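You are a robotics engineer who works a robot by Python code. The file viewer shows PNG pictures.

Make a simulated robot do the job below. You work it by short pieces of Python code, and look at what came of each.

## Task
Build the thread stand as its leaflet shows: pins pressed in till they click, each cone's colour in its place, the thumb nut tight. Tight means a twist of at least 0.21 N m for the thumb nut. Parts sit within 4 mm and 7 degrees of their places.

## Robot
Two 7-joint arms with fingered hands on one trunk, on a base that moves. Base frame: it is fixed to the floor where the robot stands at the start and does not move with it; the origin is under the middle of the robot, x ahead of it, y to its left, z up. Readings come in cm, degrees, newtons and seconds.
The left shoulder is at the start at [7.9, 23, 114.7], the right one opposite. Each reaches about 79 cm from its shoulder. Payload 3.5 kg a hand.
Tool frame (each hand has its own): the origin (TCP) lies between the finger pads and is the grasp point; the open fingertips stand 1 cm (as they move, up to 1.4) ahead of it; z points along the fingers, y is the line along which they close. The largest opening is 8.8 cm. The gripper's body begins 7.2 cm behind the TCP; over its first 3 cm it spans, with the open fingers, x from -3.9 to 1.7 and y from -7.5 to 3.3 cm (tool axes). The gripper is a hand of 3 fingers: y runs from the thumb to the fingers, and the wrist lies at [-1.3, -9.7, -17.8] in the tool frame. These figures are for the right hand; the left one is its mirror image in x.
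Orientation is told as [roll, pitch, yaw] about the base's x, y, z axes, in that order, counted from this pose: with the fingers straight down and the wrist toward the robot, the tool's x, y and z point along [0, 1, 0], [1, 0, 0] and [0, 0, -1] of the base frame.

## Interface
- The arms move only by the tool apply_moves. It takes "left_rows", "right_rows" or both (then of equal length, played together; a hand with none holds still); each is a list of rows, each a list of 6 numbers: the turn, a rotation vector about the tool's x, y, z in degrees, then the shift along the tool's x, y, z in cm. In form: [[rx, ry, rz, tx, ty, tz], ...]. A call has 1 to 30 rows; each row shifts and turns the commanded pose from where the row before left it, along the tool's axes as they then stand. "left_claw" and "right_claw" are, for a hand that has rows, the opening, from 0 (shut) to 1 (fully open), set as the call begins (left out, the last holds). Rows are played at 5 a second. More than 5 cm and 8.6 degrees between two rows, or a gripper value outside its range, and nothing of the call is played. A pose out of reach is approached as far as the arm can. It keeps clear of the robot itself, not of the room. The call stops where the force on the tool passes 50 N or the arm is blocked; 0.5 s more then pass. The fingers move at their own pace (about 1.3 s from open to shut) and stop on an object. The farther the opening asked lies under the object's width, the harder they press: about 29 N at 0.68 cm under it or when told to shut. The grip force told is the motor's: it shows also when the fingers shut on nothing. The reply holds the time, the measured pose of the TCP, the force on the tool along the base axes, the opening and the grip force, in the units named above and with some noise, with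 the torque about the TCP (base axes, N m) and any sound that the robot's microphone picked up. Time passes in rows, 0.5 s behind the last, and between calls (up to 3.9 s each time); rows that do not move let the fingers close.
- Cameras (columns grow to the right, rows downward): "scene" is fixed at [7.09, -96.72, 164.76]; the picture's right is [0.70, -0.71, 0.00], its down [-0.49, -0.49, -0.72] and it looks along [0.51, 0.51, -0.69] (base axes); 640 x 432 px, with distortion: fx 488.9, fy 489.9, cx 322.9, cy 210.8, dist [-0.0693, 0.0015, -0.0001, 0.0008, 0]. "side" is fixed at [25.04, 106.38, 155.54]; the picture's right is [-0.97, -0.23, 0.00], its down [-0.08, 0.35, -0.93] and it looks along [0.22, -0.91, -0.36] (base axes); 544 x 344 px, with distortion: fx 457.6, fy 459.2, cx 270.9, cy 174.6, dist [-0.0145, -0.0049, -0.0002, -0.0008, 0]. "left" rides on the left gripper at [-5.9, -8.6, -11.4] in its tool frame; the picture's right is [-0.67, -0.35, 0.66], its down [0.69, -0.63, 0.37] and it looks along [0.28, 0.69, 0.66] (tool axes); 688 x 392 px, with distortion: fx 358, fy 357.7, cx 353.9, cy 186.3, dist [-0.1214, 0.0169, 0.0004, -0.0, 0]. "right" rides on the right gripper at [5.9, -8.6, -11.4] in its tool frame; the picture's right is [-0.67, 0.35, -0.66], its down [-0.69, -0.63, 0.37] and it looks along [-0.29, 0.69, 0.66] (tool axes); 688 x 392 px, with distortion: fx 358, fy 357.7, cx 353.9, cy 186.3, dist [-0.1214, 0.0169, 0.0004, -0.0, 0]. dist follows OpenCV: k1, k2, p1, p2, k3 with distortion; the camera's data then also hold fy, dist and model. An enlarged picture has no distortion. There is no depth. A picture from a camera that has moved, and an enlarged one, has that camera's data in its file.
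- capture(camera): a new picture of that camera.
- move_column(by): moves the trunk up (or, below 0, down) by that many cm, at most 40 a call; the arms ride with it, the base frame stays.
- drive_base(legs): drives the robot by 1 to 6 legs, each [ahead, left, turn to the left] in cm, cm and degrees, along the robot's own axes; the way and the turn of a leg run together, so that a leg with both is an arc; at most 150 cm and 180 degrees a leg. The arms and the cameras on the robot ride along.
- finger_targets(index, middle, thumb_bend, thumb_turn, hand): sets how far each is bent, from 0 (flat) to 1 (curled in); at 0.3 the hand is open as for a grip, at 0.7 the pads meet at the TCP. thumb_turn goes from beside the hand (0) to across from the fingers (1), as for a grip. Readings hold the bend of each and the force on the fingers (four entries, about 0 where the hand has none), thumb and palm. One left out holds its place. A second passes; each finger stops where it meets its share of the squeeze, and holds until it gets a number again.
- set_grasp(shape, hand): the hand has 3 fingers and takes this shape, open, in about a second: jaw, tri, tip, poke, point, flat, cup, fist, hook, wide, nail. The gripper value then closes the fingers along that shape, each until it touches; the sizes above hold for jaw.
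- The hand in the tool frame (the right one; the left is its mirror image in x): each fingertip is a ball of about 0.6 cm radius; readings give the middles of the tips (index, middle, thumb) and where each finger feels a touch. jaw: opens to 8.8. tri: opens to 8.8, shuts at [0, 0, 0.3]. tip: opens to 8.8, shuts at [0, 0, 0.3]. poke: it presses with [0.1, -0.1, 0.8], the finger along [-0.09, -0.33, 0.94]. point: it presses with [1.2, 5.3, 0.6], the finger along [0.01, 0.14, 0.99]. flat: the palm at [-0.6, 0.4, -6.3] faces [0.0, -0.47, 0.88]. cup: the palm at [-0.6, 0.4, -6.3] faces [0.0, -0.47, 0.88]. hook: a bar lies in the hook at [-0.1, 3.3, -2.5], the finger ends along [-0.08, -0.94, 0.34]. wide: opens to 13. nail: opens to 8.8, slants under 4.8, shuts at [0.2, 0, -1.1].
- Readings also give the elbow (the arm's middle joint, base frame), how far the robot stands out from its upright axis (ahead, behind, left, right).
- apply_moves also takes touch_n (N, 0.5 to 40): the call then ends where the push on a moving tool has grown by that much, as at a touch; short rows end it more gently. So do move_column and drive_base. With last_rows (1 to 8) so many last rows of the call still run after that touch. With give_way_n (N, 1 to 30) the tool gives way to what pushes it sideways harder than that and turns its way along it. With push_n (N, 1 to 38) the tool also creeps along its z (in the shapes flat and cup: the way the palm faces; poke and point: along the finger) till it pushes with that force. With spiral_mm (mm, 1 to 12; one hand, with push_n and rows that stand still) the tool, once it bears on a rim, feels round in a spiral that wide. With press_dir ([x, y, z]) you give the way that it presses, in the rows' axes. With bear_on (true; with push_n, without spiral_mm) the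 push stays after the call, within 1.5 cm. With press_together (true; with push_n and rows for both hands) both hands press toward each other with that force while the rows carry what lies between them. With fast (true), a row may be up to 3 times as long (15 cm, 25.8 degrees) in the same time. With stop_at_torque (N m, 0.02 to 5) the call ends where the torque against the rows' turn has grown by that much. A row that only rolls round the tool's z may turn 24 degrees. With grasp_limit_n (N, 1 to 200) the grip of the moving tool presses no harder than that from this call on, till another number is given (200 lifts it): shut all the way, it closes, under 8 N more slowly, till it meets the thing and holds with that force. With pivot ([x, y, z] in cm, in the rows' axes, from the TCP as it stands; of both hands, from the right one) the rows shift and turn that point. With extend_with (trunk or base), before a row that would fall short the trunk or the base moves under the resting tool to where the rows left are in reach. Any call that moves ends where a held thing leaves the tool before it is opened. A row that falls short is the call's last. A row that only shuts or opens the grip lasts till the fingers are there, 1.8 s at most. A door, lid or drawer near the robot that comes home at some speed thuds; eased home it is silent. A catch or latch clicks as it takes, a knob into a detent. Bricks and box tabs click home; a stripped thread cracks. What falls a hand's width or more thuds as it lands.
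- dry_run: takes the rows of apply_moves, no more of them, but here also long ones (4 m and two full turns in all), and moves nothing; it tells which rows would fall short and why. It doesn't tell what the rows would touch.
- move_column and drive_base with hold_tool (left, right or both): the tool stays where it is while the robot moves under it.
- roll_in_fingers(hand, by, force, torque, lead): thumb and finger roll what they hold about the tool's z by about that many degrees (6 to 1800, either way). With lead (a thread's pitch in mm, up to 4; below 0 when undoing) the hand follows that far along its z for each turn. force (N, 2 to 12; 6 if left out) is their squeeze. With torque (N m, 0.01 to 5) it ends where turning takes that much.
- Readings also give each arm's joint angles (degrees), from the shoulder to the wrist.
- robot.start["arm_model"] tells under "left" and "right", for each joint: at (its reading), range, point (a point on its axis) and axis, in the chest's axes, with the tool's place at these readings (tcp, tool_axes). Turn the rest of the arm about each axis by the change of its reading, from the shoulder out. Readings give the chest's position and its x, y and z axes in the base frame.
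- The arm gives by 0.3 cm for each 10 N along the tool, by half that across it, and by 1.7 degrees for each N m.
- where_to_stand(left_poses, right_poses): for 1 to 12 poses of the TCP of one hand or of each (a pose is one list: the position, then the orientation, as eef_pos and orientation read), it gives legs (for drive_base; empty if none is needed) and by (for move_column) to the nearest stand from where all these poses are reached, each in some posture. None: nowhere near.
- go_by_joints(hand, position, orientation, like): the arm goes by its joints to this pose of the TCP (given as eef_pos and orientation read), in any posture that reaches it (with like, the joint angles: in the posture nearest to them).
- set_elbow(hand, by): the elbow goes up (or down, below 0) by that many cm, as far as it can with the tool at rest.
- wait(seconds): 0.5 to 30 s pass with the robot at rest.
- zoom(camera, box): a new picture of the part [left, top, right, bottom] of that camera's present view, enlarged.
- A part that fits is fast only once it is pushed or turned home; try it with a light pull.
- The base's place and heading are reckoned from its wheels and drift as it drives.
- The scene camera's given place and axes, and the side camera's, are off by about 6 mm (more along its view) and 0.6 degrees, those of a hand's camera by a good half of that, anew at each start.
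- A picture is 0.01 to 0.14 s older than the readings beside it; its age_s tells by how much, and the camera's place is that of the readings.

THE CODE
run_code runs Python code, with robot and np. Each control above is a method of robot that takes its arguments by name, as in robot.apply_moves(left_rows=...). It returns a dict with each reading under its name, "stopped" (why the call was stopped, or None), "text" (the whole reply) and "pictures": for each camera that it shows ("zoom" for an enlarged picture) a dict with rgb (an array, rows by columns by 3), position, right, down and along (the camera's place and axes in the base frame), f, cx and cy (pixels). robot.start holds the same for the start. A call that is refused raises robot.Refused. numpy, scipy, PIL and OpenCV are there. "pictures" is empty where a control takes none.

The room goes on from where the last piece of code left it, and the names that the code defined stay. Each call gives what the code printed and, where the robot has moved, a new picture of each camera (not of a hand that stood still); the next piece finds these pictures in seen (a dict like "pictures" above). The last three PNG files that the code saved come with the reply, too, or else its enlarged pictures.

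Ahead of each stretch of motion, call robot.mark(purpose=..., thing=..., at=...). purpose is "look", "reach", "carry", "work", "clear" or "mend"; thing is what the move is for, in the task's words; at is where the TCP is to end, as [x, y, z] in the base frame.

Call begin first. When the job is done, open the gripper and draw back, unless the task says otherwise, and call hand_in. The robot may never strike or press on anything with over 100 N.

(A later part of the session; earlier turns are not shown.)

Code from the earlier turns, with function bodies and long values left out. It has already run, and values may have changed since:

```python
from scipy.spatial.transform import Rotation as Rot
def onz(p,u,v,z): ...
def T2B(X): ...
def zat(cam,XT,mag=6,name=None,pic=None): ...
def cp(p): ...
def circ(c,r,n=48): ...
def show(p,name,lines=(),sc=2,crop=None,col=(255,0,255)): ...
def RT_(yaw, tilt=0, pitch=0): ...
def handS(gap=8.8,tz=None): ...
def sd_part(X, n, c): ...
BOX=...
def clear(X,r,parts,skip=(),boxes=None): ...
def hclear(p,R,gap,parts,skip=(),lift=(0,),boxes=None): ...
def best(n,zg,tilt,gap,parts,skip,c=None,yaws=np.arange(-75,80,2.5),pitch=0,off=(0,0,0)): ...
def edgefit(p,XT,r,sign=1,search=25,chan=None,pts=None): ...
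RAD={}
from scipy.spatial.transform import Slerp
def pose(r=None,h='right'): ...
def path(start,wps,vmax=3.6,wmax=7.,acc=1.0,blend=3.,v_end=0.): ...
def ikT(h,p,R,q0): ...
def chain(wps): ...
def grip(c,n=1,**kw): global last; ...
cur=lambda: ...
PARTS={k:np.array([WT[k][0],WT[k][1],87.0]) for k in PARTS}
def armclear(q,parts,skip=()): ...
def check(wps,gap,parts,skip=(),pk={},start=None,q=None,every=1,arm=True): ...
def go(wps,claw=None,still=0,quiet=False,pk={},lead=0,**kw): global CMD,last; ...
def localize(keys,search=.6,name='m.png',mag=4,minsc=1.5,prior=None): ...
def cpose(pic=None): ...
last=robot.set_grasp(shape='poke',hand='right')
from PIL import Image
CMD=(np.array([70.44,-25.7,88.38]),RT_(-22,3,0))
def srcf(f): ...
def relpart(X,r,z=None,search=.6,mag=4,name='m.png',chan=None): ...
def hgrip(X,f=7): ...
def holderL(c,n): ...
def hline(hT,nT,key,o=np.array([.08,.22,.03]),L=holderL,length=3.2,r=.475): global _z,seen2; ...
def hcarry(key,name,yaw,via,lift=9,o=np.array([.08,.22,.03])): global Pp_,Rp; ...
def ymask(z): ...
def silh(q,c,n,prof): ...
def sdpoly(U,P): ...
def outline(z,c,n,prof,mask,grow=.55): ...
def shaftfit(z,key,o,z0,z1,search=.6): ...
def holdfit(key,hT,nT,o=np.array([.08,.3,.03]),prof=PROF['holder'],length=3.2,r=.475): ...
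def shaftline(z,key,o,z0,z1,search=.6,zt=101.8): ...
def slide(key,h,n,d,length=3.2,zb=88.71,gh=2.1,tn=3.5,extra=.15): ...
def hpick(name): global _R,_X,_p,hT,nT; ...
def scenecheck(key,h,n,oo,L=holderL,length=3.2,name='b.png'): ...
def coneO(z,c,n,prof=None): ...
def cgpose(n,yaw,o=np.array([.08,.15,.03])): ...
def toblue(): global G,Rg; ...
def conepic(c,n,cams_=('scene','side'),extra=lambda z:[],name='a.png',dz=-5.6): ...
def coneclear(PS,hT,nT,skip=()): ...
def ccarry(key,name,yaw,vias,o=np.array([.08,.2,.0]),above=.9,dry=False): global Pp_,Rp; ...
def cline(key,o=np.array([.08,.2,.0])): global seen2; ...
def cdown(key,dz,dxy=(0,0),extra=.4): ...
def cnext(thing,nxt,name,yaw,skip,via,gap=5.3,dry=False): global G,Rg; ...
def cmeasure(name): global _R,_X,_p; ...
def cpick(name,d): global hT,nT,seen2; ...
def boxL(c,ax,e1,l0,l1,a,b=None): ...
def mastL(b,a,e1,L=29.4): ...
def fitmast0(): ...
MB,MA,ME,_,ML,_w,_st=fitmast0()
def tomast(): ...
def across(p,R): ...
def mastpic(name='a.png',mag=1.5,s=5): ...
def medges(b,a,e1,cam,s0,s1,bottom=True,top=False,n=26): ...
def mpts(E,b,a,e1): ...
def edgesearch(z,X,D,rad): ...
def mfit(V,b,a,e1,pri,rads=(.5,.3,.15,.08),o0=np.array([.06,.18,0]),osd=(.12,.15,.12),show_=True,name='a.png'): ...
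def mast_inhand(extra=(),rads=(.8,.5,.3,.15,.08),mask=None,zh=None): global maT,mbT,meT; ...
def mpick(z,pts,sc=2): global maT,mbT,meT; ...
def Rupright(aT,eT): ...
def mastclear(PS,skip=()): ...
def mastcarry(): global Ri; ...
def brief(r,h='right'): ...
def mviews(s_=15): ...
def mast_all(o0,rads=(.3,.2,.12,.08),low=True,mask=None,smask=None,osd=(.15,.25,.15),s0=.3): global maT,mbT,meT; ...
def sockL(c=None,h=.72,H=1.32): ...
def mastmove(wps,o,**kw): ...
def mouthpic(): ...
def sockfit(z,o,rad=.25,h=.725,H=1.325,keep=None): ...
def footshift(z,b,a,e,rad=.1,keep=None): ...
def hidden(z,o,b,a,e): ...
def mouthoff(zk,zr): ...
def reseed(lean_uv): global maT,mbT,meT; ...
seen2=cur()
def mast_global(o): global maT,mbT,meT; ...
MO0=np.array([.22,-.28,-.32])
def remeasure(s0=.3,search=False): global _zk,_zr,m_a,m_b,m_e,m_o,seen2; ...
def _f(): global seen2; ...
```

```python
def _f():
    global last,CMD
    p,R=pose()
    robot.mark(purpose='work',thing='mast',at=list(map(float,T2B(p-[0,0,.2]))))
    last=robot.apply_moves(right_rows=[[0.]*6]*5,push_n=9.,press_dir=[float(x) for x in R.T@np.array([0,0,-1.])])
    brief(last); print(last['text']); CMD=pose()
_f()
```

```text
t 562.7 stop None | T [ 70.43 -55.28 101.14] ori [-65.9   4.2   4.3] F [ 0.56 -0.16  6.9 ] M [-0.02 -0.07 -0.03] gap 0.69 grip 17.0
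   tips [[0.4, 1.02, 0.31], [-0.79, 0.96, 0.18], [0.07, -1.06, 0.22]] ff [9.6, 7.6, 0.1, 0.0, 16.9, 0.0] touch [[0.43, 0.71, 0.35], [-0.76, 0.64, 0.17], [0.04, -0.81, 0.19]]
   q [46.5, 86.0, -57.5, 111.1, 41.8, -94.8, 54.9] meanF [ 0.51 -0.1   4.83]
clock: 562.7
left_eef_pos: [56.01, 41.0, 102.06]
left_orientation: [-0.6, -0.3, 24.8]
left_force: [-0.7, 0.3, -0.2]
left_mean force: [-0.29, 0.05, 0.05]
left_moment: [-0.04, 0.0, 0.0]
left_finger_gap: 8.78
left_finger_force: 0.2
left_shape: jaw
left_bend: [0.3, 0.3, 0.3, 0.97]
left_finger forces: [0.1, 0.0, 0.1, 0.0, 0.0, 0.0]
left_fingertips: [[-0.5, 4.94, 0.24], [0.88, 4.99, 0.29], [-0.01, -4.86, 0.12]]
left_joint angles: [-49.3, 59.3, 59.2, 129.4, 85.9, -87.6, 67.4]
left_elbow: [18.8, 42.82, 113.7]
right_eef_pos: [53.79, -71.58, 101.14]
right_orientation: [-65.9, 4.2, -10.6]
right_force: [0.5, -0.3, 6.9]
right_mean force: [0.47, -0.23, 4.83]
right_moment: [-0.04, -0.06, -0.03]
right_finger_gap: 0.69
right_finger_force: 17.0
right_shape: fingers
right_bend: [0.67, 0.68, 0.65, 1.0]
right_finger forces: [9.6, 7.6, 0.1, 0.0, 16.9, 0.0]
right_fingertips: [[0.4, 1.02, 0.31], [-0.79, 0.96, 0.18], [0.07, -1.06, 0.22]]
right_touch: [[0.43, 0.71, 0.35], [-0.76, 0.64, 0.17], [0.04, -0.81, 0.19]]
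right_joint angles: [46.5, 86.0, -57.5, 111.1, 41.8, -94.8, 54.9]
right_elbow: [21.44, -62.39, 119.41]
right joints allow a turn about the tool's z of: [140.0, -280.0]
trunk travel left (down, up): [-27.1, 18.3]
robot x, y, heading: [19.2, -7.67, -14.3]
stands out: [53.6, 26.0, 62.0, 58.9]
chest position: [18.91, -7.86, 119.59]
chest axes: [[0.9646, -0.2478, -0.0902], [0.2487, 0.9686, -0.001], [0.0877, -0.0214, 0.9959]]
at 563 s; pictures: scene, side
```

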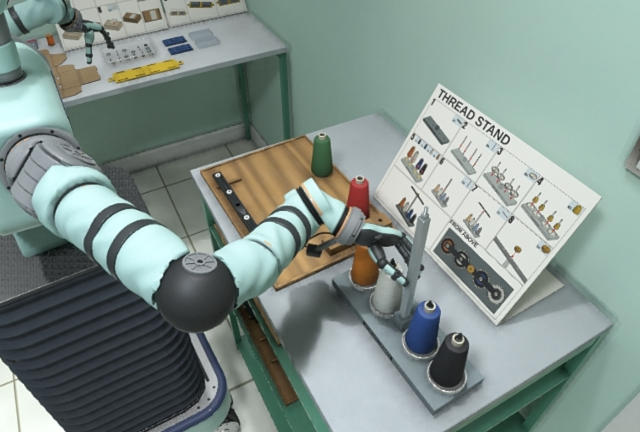

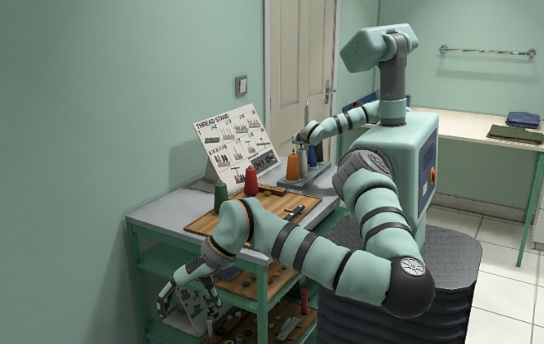

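```python
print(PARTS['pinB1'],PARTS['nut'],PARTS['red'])
for _f in [clear,handS,armclear,path,localize,relpart,edgefit,edgesearch,onz,cp,RT_]:
    srcf(_f)
def _f():
    global seen2
    seen2=cur()
    L=boxL(np.array([57.2,-10.9,88.15]),[0,1,0],[1,0,0],-13.5,13.5,1.0,.4)
    z=zat('scene',np.array([57.2,-10.9,88.4]),6); show(z,'a.png',L,sc=2)
    z=zat('side',np.array([57.2,-10.9,88.4]),6); show(z,'b.png',L,sc=2)
_f()
```

```text
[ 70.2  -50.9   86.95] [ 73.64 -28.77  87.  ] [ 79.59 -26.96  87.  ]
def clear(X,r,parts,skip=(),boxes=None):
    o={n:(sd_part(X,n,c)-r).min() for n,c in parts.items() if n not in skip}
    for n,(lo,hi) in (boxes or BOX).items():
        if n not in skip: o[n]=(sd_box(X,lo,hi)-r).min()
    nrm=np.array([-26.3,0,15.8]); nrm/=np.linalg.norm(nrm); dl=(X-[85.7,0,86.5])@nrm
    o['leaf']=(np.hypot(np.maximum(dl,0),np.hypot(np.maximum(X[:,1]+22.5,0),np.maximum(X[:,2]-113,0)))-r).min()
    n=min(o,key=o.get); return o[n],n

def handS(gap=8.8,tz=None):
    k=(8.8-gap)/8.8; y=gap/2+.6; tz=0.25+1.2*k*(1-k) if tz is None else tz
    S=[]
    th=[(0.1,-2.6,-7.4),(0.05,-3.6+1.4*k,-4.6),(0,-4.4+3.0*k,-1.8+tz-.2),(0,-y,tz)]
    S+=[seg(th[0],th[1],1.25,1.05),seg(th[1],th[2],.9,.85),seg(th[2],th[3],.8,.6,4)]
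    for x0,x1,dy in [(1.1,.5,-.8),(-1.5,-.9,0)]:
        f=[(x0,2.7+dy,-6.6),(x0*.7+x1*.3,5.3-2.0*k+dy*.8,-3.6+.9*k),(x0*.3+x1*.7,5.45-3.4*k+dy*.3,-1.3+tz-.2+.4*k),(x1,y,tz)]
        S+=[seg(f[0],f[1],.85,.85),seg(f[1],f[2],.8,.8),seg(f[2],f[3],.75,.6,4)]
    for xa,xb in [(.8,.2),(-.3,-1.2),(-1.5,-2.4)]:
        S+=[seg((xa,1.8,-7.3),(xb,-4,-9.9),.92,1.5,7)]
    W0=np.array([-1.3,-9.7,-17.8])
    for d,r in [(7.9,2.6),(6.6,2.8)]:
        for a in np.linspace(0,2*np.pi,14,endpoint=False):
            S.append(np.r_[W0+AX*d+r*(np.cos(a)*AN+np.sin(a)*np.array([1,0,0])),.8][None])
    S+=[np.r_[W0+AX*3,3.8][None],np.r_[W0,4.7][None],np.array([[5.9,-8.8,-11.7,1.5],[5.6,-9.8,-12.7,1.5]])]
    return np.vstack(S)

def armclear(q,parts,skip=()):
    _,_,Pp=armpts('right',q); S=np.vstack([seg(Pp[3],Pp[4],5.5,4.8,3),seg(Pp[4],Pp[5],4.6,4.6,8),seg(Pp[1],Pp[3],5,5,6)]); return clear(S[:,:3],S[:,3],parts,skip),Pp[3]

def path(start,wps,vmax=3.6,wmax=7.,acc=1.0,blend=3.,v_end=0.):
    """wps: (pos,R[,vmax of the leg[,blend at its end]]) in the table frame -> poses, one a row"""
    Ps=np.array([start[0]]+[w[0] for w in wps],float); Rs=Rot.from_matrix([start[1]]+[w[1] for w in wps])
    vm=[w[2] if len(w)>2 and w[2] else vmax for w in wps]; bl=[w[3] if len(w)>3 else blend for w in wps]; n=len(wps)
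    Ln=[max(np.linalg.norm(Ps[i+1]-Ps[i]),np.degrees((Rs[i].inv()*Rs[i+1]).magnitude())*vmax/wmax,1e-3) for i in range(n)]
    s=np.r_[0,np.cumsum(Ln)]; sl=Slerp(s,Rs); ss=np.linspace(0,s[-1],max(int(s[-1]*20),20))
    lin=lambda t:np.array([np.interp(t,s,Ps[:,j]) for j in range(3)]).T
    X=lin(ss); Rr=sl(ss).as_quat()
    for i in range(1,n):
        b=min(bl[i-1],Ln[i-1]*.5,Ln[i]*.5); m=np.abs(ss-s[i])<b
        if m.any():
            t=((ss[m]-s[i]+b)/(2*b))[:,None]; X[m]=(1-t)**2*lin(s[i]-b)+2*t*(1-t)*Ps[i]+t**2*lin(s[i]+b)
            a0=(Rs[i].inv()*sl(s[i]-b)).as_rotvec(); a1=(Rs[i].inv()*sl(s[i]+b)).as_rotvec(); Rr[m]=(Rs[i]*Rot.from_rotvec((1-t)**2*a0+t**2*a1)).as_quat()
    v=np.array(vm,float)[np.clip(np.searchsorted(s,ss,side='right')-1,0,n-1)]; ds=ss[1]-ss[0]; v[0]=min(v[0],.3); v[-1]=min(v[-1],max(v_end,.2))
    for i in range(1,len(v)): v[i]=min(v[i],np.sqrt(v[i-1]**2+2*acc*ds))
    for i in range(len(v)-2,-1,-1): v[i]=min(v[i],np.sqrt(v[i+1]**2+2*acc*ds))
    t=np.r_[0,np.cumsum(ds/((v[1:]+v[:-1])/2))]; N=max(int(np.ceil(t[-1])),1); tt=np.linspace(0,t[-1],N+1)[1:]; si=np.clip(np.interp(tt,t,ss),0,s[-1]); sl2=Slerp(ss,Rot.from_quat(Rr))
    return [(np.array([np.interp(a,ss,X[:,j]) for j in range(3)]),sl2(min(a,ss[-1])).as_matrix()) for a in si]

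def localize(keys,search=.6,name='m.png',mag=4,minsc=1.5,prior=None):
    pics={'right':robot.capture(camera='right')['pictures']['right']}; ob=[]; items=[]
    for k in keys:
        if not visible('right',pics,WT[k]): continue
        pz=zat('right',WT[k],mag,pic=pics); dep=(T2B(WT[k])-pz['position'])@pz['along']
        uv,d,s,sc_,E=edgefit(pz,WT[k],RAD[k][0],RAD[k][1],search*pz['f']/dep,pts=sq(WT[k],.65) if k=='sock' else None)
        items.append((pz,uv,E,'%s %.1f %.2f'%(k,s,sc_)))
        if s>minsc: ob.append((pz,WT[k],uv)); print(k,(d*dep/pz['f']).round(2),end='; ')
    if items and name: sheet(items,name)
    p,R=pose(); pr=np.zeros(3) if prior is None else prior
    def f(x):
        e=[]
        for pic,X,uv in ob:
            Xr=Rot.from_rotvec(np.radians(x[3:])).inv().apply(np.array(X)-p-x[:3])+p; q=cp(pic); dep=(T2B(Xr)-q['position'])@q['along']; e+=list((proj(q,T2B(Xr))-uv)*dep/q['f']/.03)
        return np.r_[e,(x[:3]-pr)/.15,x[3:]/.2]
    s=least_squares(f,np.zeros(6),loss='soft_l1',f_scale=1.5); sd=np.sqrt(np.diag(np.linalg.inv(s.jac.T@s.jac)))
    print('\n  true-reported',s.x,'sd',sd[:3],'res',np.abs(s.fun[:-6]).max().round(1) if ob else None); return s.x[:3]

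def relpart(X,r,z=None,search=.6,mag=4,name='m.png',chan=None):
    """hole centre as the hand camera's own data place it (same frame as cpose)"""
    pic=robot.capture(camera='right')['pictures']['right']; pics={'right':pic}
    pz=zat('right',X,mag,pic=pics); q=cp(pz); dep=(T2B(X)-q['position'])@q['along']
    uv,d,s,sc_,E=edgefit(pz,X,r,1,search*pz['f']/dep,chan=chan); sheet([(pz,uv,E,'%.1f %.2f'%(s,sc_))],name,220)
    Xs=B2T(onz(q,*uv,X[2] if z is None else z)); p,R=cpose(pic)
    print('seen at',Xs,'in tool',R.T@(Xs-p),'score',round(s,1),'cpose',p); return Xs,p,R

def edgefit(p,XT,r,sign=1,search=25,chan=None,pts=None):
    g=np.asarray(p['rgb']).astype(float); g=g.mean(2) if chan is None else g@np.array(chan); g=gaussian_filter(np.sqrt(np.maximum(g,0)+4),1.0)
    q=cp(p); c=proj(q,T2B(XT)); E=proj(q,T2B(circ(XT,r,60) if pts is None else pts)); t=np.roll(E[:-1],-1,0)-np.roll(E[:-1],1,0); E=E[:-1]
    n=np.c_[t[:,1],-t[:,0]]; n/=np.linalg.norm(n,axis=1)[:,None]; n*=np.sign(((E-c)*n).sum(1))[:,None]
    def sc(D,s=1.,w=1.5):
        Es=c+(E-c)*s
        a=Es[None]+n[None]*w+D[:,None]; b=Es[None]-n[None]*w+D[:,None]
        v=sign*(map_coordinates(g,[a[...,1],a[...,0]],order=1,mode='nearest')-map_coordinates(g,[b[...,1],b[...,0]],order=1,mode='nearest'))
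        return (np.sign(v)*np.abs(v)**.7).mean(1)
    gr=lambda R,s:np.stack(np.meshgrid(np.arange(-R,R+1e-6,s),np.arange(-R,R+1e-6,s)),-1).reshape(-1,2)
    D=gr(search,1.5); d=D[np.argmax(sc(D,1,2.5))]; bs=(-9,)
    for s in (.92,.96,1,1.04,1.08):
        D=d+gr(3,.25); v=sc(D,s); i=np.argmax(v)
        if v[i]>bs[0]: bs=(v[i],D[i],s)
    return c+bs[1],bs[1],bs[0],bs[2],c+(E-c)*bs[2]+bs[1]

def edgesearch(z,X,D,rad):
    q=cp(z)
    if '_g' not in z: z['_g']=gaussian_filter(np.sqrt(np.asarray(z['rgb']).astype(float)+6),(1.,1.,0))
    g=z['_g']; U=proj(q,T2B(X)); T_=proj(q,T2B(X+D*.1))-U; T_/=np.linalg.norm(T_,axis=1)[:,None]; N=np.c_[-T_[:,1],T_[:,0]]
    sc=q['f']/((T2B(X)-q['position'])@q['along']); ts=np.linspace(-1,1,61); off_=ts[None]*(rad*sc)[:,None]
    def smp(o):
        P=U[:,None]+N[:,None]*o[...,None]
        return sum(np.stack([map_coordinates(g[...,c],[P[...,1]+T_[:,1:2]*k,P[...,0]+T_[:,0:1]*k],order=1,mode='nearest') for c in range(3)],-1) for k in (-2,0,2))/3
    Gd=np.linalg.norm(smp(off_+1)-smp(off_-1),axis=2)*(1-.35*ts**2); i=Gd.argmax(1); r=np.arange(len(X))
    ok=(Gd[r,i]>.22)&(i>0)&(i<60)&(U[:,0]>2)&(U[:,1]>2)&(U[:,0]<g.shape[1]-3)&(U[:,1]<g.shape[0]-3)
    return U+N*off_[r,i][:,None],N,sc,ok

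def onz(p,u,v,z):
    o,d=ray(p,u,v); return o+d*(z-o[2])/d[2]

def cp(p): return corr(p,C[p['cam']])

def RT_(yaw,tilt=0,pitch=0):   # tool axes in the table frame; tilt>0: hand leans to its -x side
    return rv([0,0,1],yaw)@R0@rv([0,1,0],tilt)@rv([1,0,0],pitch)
at 563 s; pictures: a.png, b.png
```

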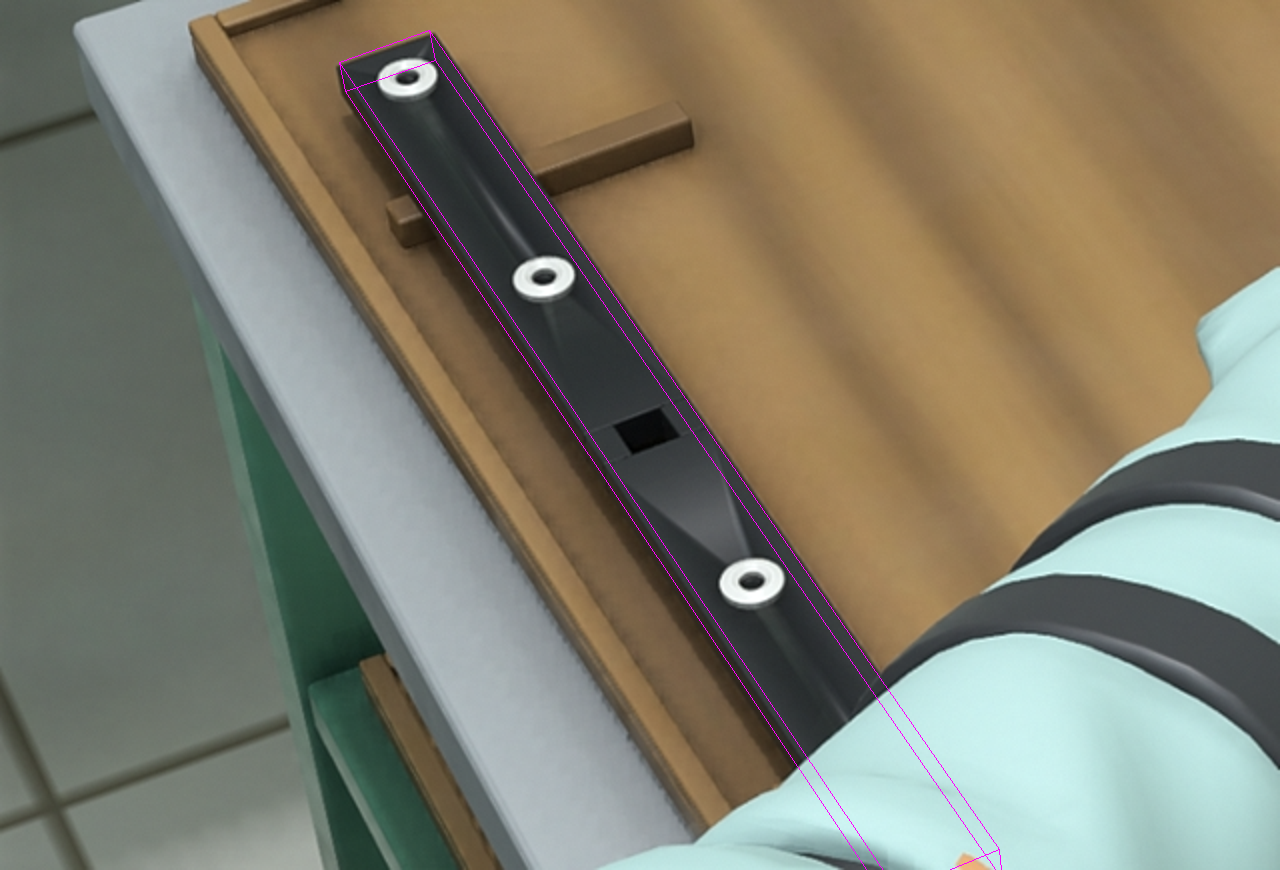

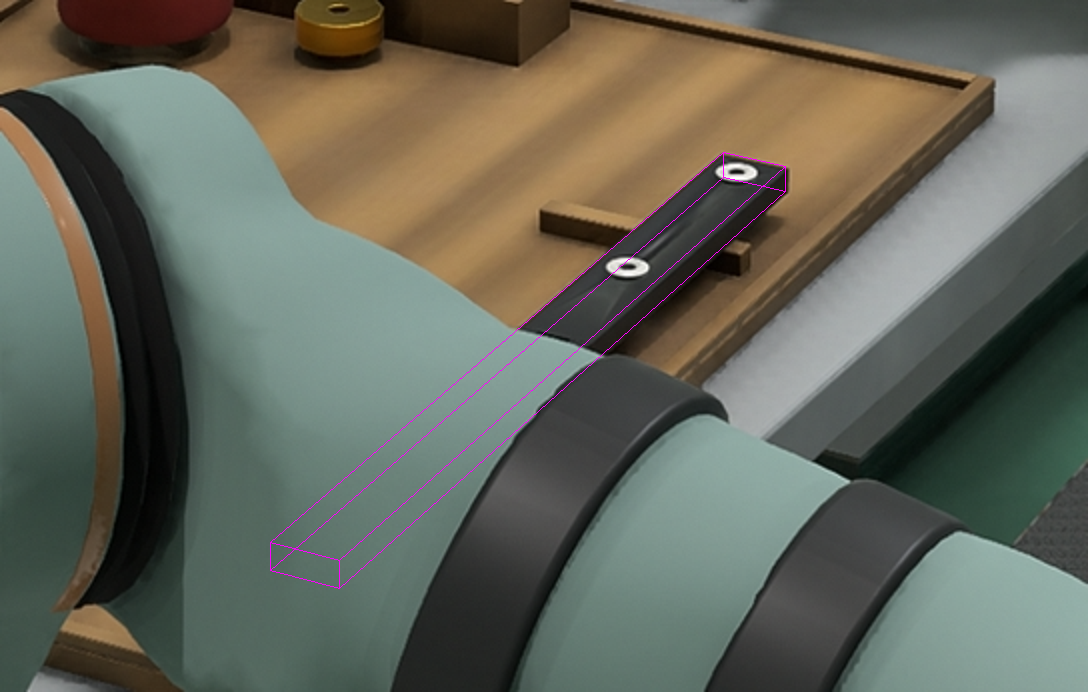

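```python
srcf(sd_part); srcf(ikT); srcf(best)
def _f():
    c=np.array([57.2,-10.9,88.55])
    z=zat('scene',c,12,pic=seen2); L=[np.array([c+[a*.5,b*.5,0] for a,b in ((1,1),(1,-1),(-1,-1),(-1,1),(1,1))])]+[np.array([[u,-20,zz],[u,0,zz]]) for u,zz in ((54.0,87.8),(54.6,87.8),(56.2,88.55),(58.2,88.55),(56.2,87.8))]
    i1=show(z,None,L,sc=1.1)
    z=zat('side',np.array([55.5,-28,87.8]),6,pic=seen2); L=[np.array([[u,-36,zz],[u,-10,zz]]) for u,zz in ((54.0,87.8),(54.6,87.8),(54.0,86.05))]
    i2=show(z,None,L,sc=1.3)
    im=Image.new('RGB',(i1.width+i2.width,max(i1.height,i2.height))); im.paste(i1,(0,0)); im.paste(i2,(i1.width,0)); im.save('a.png')
    top=np.array([70.24,-55.83,86.85+ML])
    L=boxL(top,[0,0,1],[1,0,0],-3,0,.65)+boxL(top,[0,0,1],[1,0,0],0,.7,.42)+[circ(top+[0,0,2.1],.25,24)]
    i1=show(zat('scene',top+[0,0,.5],14,pic=seen2),None,L,sc=1.1); i2=show(zat('side',top+[0,0,.5],20,pic=seen2),None,L,sc=1.3)
    im=Image.new('RGB',(i1.width+i2.width,max(i1.height,i2.height))); im.paste(i1,(0,0)); im.paste(i2,(i1.width,0)); im.save('b.png')
    print(ML)
_f()
```

```text
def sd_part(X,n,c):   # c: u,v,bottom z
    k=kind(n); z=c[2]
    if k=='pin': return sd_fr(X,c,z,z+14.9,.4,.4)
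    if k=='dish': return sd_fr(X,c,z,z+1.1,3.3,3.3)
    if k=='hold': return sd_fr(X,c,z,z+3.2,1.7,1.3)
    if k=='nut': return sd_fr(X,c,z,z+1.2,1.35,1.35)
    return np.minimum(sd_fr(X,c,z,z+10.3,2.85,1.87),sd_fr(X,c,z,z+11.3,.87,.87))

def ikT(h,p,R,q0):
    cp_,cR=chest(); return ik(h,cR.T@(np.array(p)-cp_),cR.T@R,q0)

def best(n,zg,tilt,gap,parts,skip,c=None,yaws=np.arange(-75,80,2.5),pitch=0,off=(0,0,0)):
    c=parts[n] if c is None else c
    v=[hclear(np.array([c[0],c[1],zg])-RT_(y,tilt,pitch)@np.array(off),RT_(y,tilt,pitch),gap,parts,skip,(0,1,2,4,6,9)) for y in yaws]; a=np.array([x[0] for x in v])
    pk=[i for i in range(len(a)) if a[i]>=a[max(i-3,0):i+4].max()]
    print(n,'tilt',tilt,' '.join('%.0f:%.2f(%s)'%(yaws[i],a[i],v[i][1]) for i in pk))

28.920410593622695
at 563 s; pictures: a.png, b.png
```

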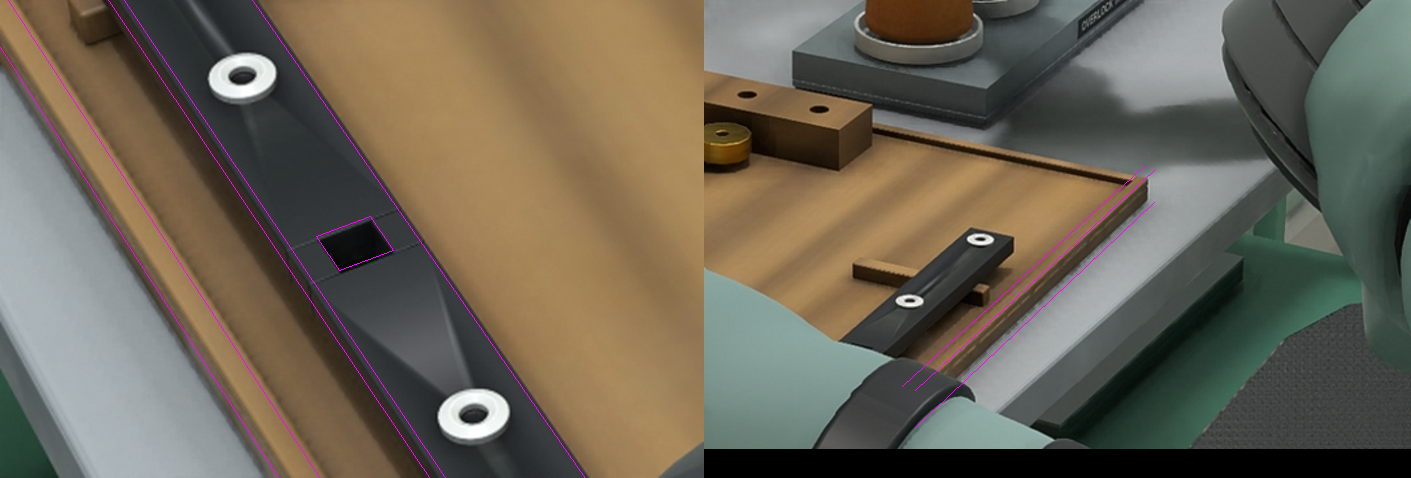

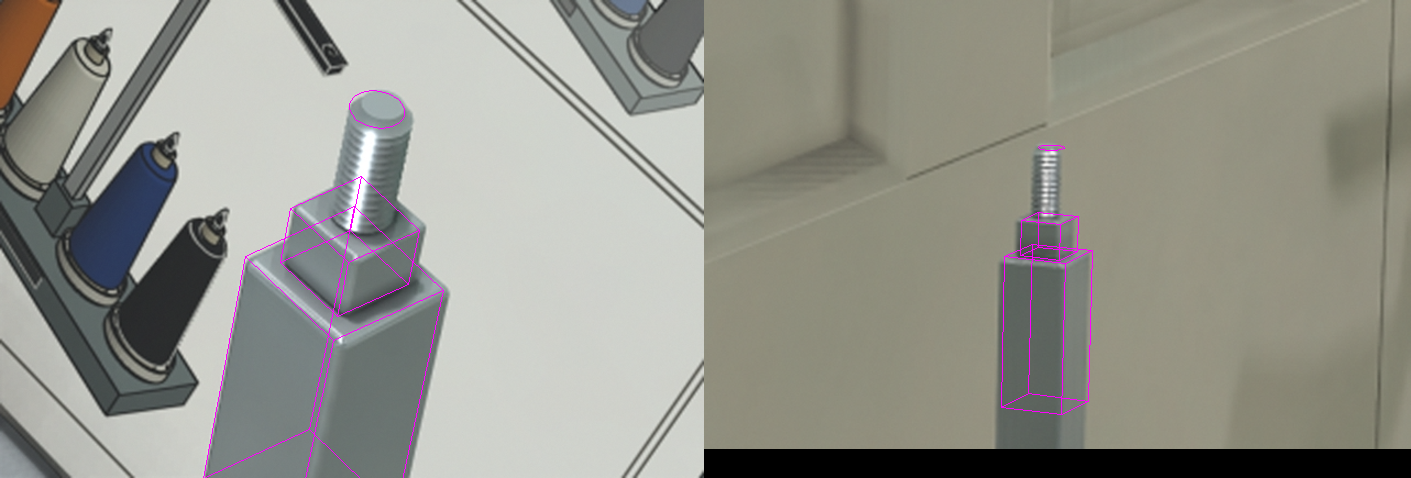

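```python
BOX['rimN']=([53.9,-36.5,87],[54.5,7.2,87.65]); BOX['mast']=([69.59,-56.48,88.4],[70.89,-55.18,117.9]); BOX['bar']=([56.2,-24.4,87.8],[58.2,2.6,88.55])
BOX['strip2']=([55.4,-2.9,87],[62.2,-1.8,87.8])
print([ (j['range']) for j in robot.start['arm_model']['right']['joints']] if 'joints' in robot.start['arm_model']['right'] else robot.start['arm_model']['right'])
def _f():
    p,R=CMD
    Rv=RT_(0); mid=lambda t:Slerp([0,1],Rot.from_matrix([R,Rv]))(t).as_matrix()
    W=[(p+[0,3.,3.],R,1.6,2.),(np.array([67.,-42,109.]),mid(.3),None,6.),(np.array([58.,-16,99.]),Rv,None,5.),(np.array([57.2,-10.9,92.]),Rv)]
    PS,q=check(W,3.2,PARTS,start=CMD,pk=dict(vmax=4.2,wmax=8))
    for y in (0,):
        for z in (116.5,120.):
            print(y,z,ikT('right',np.array([70.24,-55.83,z]),RT_(y),q))
    chain([w[:2] for w in W]+[([57.2,-10.9,88.5],Rv),([57.2,-12,105],Rv),([66,-40,121],Rv),([70.24,-55.83,120],Rv),([70.24,-55.83,116.3],Rv)])
    return W
W_bar=_f()
```

```text
{'at': [-33.72, 85.81, 79.3, 120.9, 130.49, -105.11, 55.25], 'range': [[-66.0, 170.0], [-23.0, 147.0], [-147.0, 147.0], [2.0, 144.0], [-164.0, 164.0], [-164.0, 164.0], [-172.0, 172.0]], 'point': [[3.72, -17.1, 0.12], [2.61, -23.74, 0.45], [0.78, -32.58, 0.33], [-1.59, -53.64, 2.18], [5.03, -52.84, 9.08], [18.07, -45.51, 21.49], [22.09, -45.52, 17.74]], 'axis': [[-0.001, -0.9548, 0.2972], [-0.8329, 0.1653, 0.5282], [-0.2027, -0.9792, -0.0132], [-0.7228, 0.1405, 0.6766], [0.671, 0.377, 0.6385], [0.8509, -0.4934, 0.1805], [0.7315, -0.0017, -0.6819]], 'slides': [False, False, False, False, False, False, False], 'tcp': [30.7, -44.28, 5.66], 'tool_axes': [[0.0002, 1.0, -0.0023], [0.9848, 0.0002, 0.1738], [0.1738, -0.0023, -0.9848]]}
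18 rows: 0.7mast 1.0mast 1.9mast 2.0pinB1 3.3pinB1 4.2pinB0 5.0pinB0 6.9pinB0 9.1pinB0 11.8orang 13.6red 12.1bar 10.7bar 8.7bar 6.3bar 4.3bar 3.1bar 2.6bar
   arm (np.float64(9.1), 'pinB0', 0) q end [  60.   44.  -72.  135.   71. -124.  138.] elbow [ 50. -41. 109.] err 0.00
0 116.5 (array([  42.39,   70.1 ,   14.27,   79.78,  104.48, -120.63,   37.94]), np.float64(0.0010131020822779062), np.float64(43.37335543594739))
0 120.0 (array([  48.94,   73.56,    9.8 ,   76.2 ,  108.32, -123.15,   39.58]), np.float64(0.0009844317611014646), np.float64(40.85420383006473))
every row is in reach
at 563 s; pictures: scene, side
```

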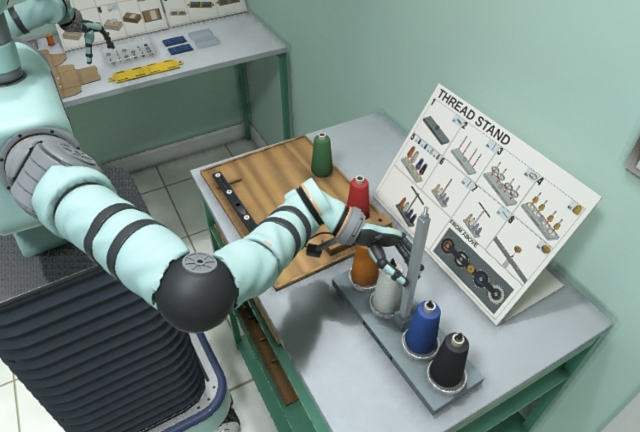

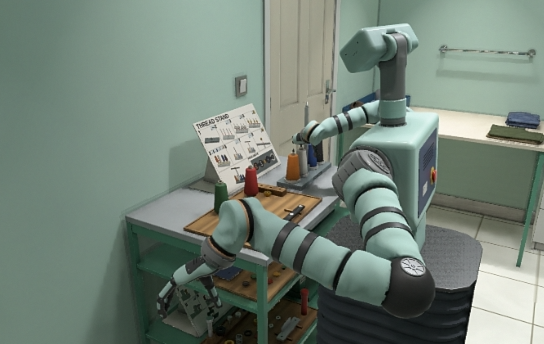

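```python
def _f():
    global CMD
    p,R=CMD
    robot.mark(purpose='clear',thing='mast',at=list(map(float,T2B(p+[0,3,3.]))))
    grip(3.2/8.8,1)
_f()
```

```text
t 564.1 stop None | T [ 70.45 -55.38 100.83] ori [-65.8   4.4   4.5] F [0.35 0.61 0.2 ] M [ 0.01 -0.03  0.01] gap 3.19 grip 0.1
   tips [[0.48, 2.23, 0.29], [-0.88, 2.25, 0.34], [0.02, -2.22, 0.27]] ff [0.0, 0.0, 0.1, 0.1, 0.1, 0.1] touch None
   q [46.3, 86.0, -57.6, 111.1, 41.8, -94.5, 55.0] meanF [0.01 0.09 2.02]
at 564 s; pictures: scene, right, side
```

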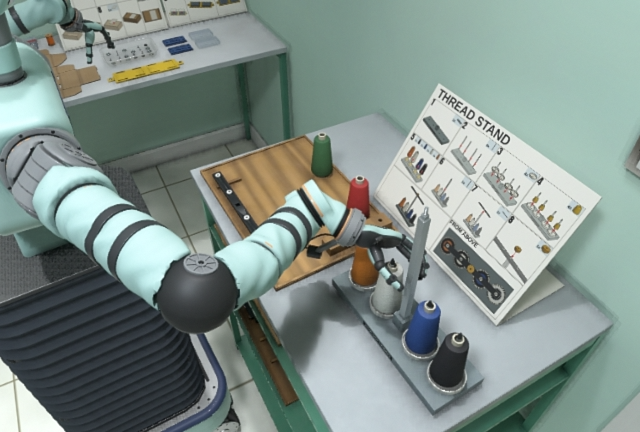

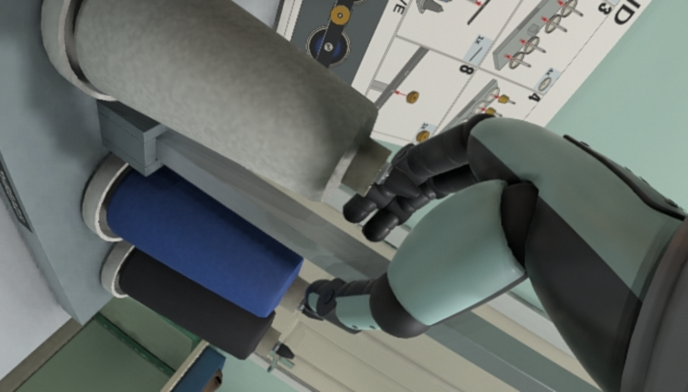

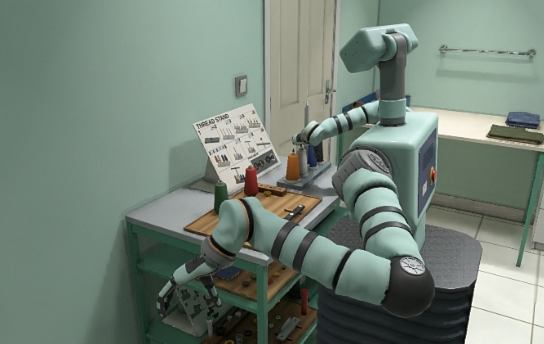

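```python
def _f():
    global CMD
    CMD=pose(); p,R=CMD
    Rv=RT_(0); mid=lambda t:Slerp([0,1],Rot.from_matrix([R,Rv]))(t).as_matrix()
    W=[(p+[-.1,2.6,3.6],R,1.6,2.),(np.array([67.,-42,109.]),mid(.3),None,6.),(np.array([58.,-16,99.]),Rv,None,5.),(np.array([57.1,-10.9,91.5]),Rv)]
    PS,q=check(W,3.2,PARTS,start=CMD,pk=dict(vmax=4.0,wmax=7.5))
    robot.mark(purpose='reach',thing='guide bar',at=list(map(float,T2B([57.2,-10.9,88.5]))))
    go(W,pk=dict(vmax=4.0,wmax=7.5))
_f()
```

```text
19 rows: 0.7mast 0.8mast 1.5mast 2.2pinB1 2.9pinB1 4.4pinB0 4.7pinB0 6.1pinB0 7.9pinB0 10.4orang 13.0orang 13.2bar 11.7bar 10.3bar 8.3bar 5.8bar 3.8bar 2.6bar 2.1bar
   arm (np.float64(8.9), 'pinB0', 0) q end [  59.   44.  -72.  135.   70. -124.  139.] elbow [ 50. -41. 108.] err 0.00
rows 19 miss [-0.08  0.2  -0.11] [-0.5  0.  -0.3]
t 568.8 stop None | T [ 57.02 -10.7   91.39] ori [-0.5  0.  -0.3] F [0.05 0.22 0.6 ] M [ 0.01 -0.02 -0.02] gap 3.19 grip 0.1
   tips [[0.48, 2.23, 0.29], [-0.88, 2.25, 0.34], [0.02, -2.22, 0.27]] ff [0.0, 0.1, 0.0, 0.1, 0.1, 0.0] touch None
   q [57.0, 42.5, -69.7, 135.5, 71.6, -128.5, 139.3] meanF None
at 569 s; pictures: scene, right, side
```

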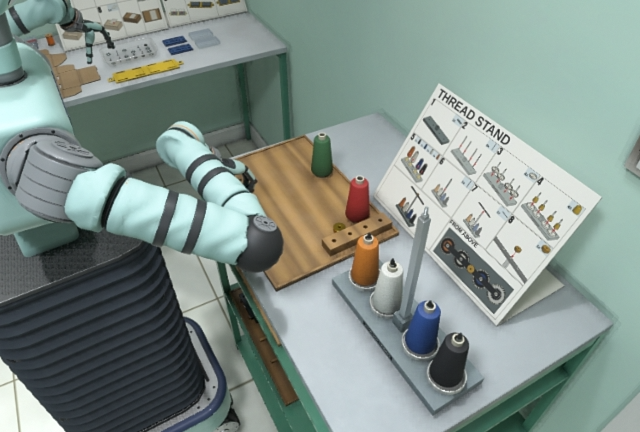

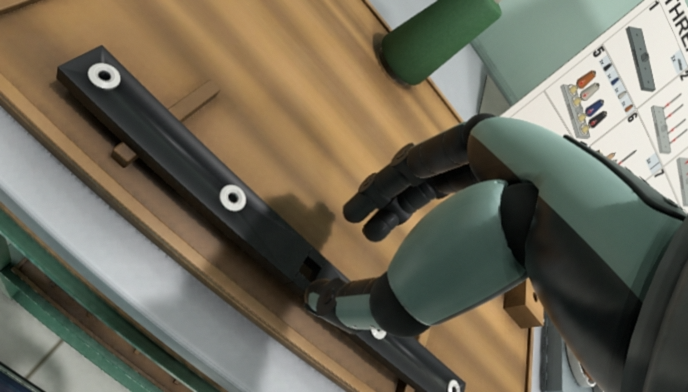

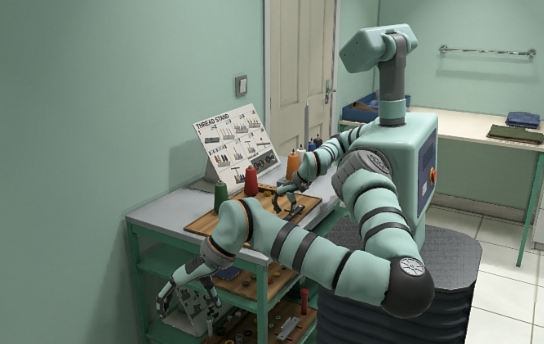

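```python
print({k:RAD[k] for k in RAD if 'eye' in k})
EY=np.array([[0,-12.2,.11],[0,-5.0,.11],[0,5.0,.11],[0,12.2,.11]])   # eyelet tops from the middle of the bar's top face
def barL(c,Rb):
    L=boxL(c,Rb[:,1],Rb[:,0],-13.5,13.5,1.0,.001)+boxL(c-Rb[:,2]*.75,Rb[:,1],Rb[:,0],-13.5,13.5,1.0,.001)[:0]
    L+=[np.array([c+Rb@[a*.5,b*.5,0] for a,b in ((1,1),(1,-1),(-1,-1),(-1,1),(1,1))])]
    L+=[np.array([c+Rb@[s,-13.5,-.75],c+Rb@[s,13.5,-.75]]) for s in (-1,)]
    for e in EY: L+=[c+circ(e,.6,30)@Rb.T,c+circ(e,.25,20)@Rb.T]
    return L
def _f():
    global seen2
    seen2=cur(); o=localize(['eye1','eye2','eye3','eye0'],name='b.png')
    p,R=cpose(seen2['right']); print('cpose',p,'pose',pose()[0])
    z=zat('right',np.array([57.2,-7,88.55]),2,pic=seen2); show(z,'a.png',barL(np.array([57.2,-10.91,88.55])-o,np.eye(3)),sc=2)
_f()
```

```text
{'eye0': (0.6, -1), 'eye1': (0.6, -1), 'eye2': (0.6, -1), 'eye3': (0.6, -1)}
eye1 [-0.02  0.1 ]; eye2 [-0.    0.08]; eye3 [-0.02  0.05]; 
  true-reported [ 0.08  0.04  0.01 -0.07 -0.01  0.05] sd [0.03 0.02 0.04] res 0.4
cpose [ 57.25 -10.7   91.48] pose [ 57.02 -10.7   91.39]
at 569 s; pictures: b.png, a.png
```

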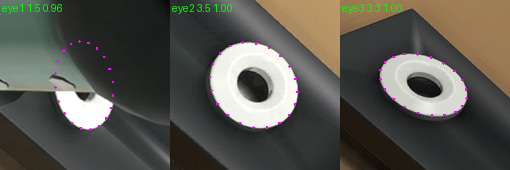

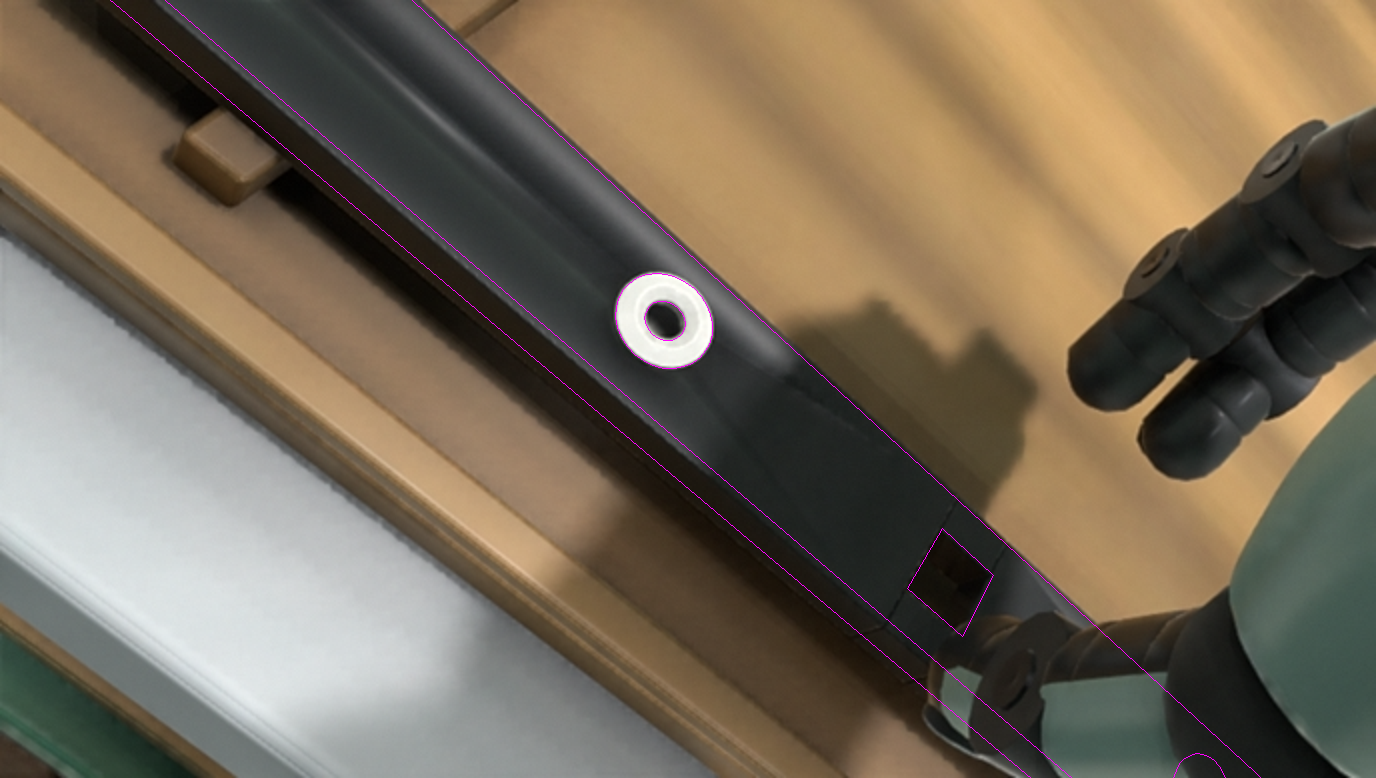

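```python
def _f():
    p,R=cpose(seen2['right']); true=p+[.08,.04,.01]; tgt=np.array([57.2,-10.76,88.42])
    print(CMD[0],CMD[0]+tgt-true)
    go([(CMD[0]+tgt-true,RT_(0),.8)],claw=2.8/8.8,touch_n=3.)
    o=localize(['eye2','eye3'],name=None,prior=np.array([.08,.04,.01])); print('true',cpose()[0]+o)
_f()
```

```text
[ 57.08 -10.85  91.47] [ 56.95 -10.95  88.4 ]
rows 5 miss [ 0.04 -0.11 -0.15] [-0.5  0.  -0.3]
t 570.3 stop None | T [ 56.99 -11.05  88.25] ori [-0.5  0.  -0.3] F [ 0.21 -0.77  0.2 ] M [-0.01 -0.01  0.01] gap 2.81 grip 0.1
   tips [[0.46, 1.97, 0.33], [-0.86, 1.99, 0.35], [0.01, -2.09, 0.21]] ff [0.0, 0.1, 0.0, 0.0, 0.1, 0.1] touch None
   q [53.2, 42.3, -72.5, 132.7, 62.4, -122.6, 135.1] meanF None
eye2 [0.06 0.2 ]; eye3 [0.02 0.12]; 
  true-reported [ 0.16  0.16 -0.05 -0.05  0.    0.01] sd [0.05 0.02 0.06] res 0.5
true [ 57.2  -10.92  88.25]
at 570 s; pictures: scene, right, side, 1662_zoom.png, 1663_zoom.png
```

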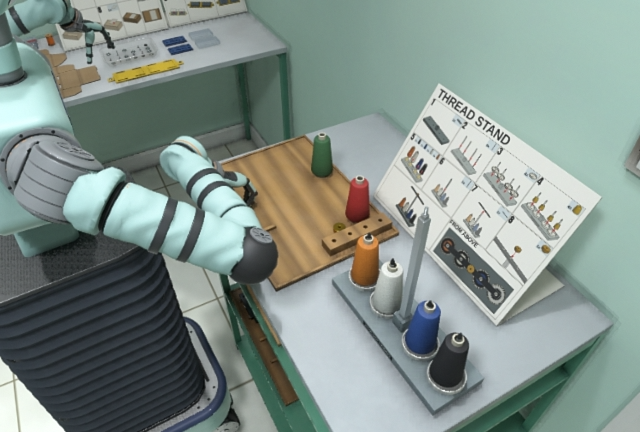

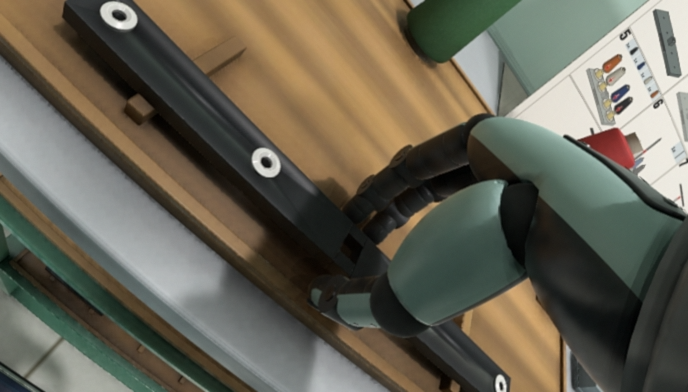

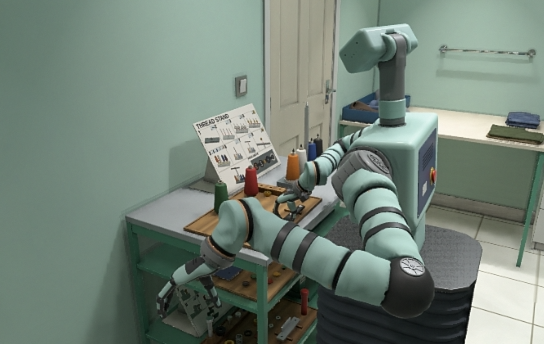

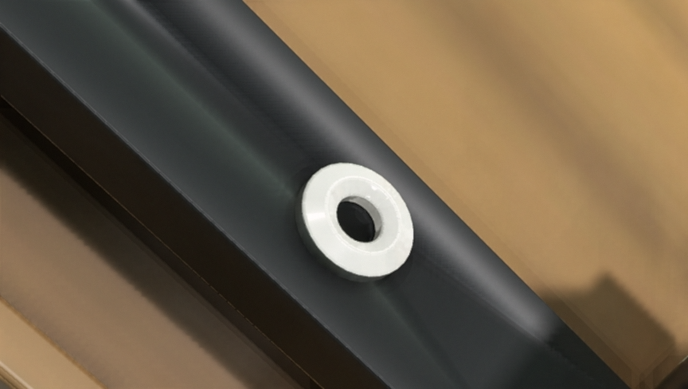

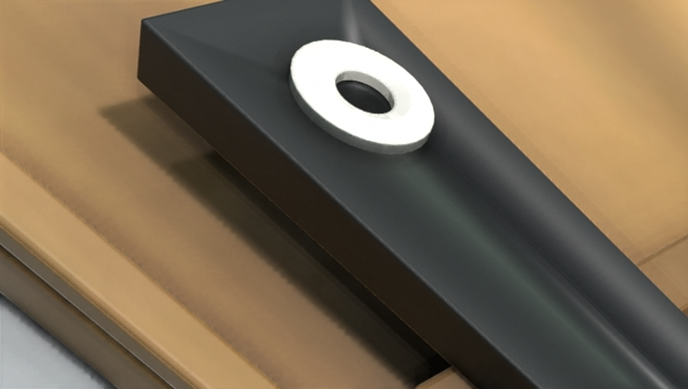

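```python
def _f():
    global seen2
    go([(CMD[0]+[0,.12,.17],CMD[1],.3)],quiet=True)
    print(cpose()[0]+[.16,.16,-.05])
    grip(0,2,grasp_limit_n=16.)
    seen2=cur()
    z=zat('right',np.array([57.2,-9,88.55]),2,pic=seen2); show(z,'a.png',barL(np.array([57.2,-10.91,88.55])-[.16,.16,-.05],np.eye(3)),sc=2)
_f()
```

```text
rows 1 miss [ 0.2  -0.14 -0.08] [-0.4  0.  -0.2]
[ 57.19 -10.88  88.39]
t 572.0 stop None | T [ 57.14 -10.94  88.46] ori [-0.5  0.  -0.3] F [ 0.01  0.73 -0.4 ] M [0.   0.03 0.  ] gap 1.56 grip 16.1
   tips [[0.45, 1.28, 0.31], [-0.89, 1.43, 0.45], [-0.02, -1.52, 0.16]] ff [9.1, 5.2, 0.0, 0.0, 14.1, 0.1] touch [[0.43, 0.98, 0.26], [-0.86, 1.02, 0.39], [0.04, -1.23, 0.36]]
   q [53.4, 42.1, -72.4, 132.8, 62.8, -122.9, 135.3] meanF [0.25 0.15 0.23]
at 572 s; pictures: scene, right, side, a.png
```

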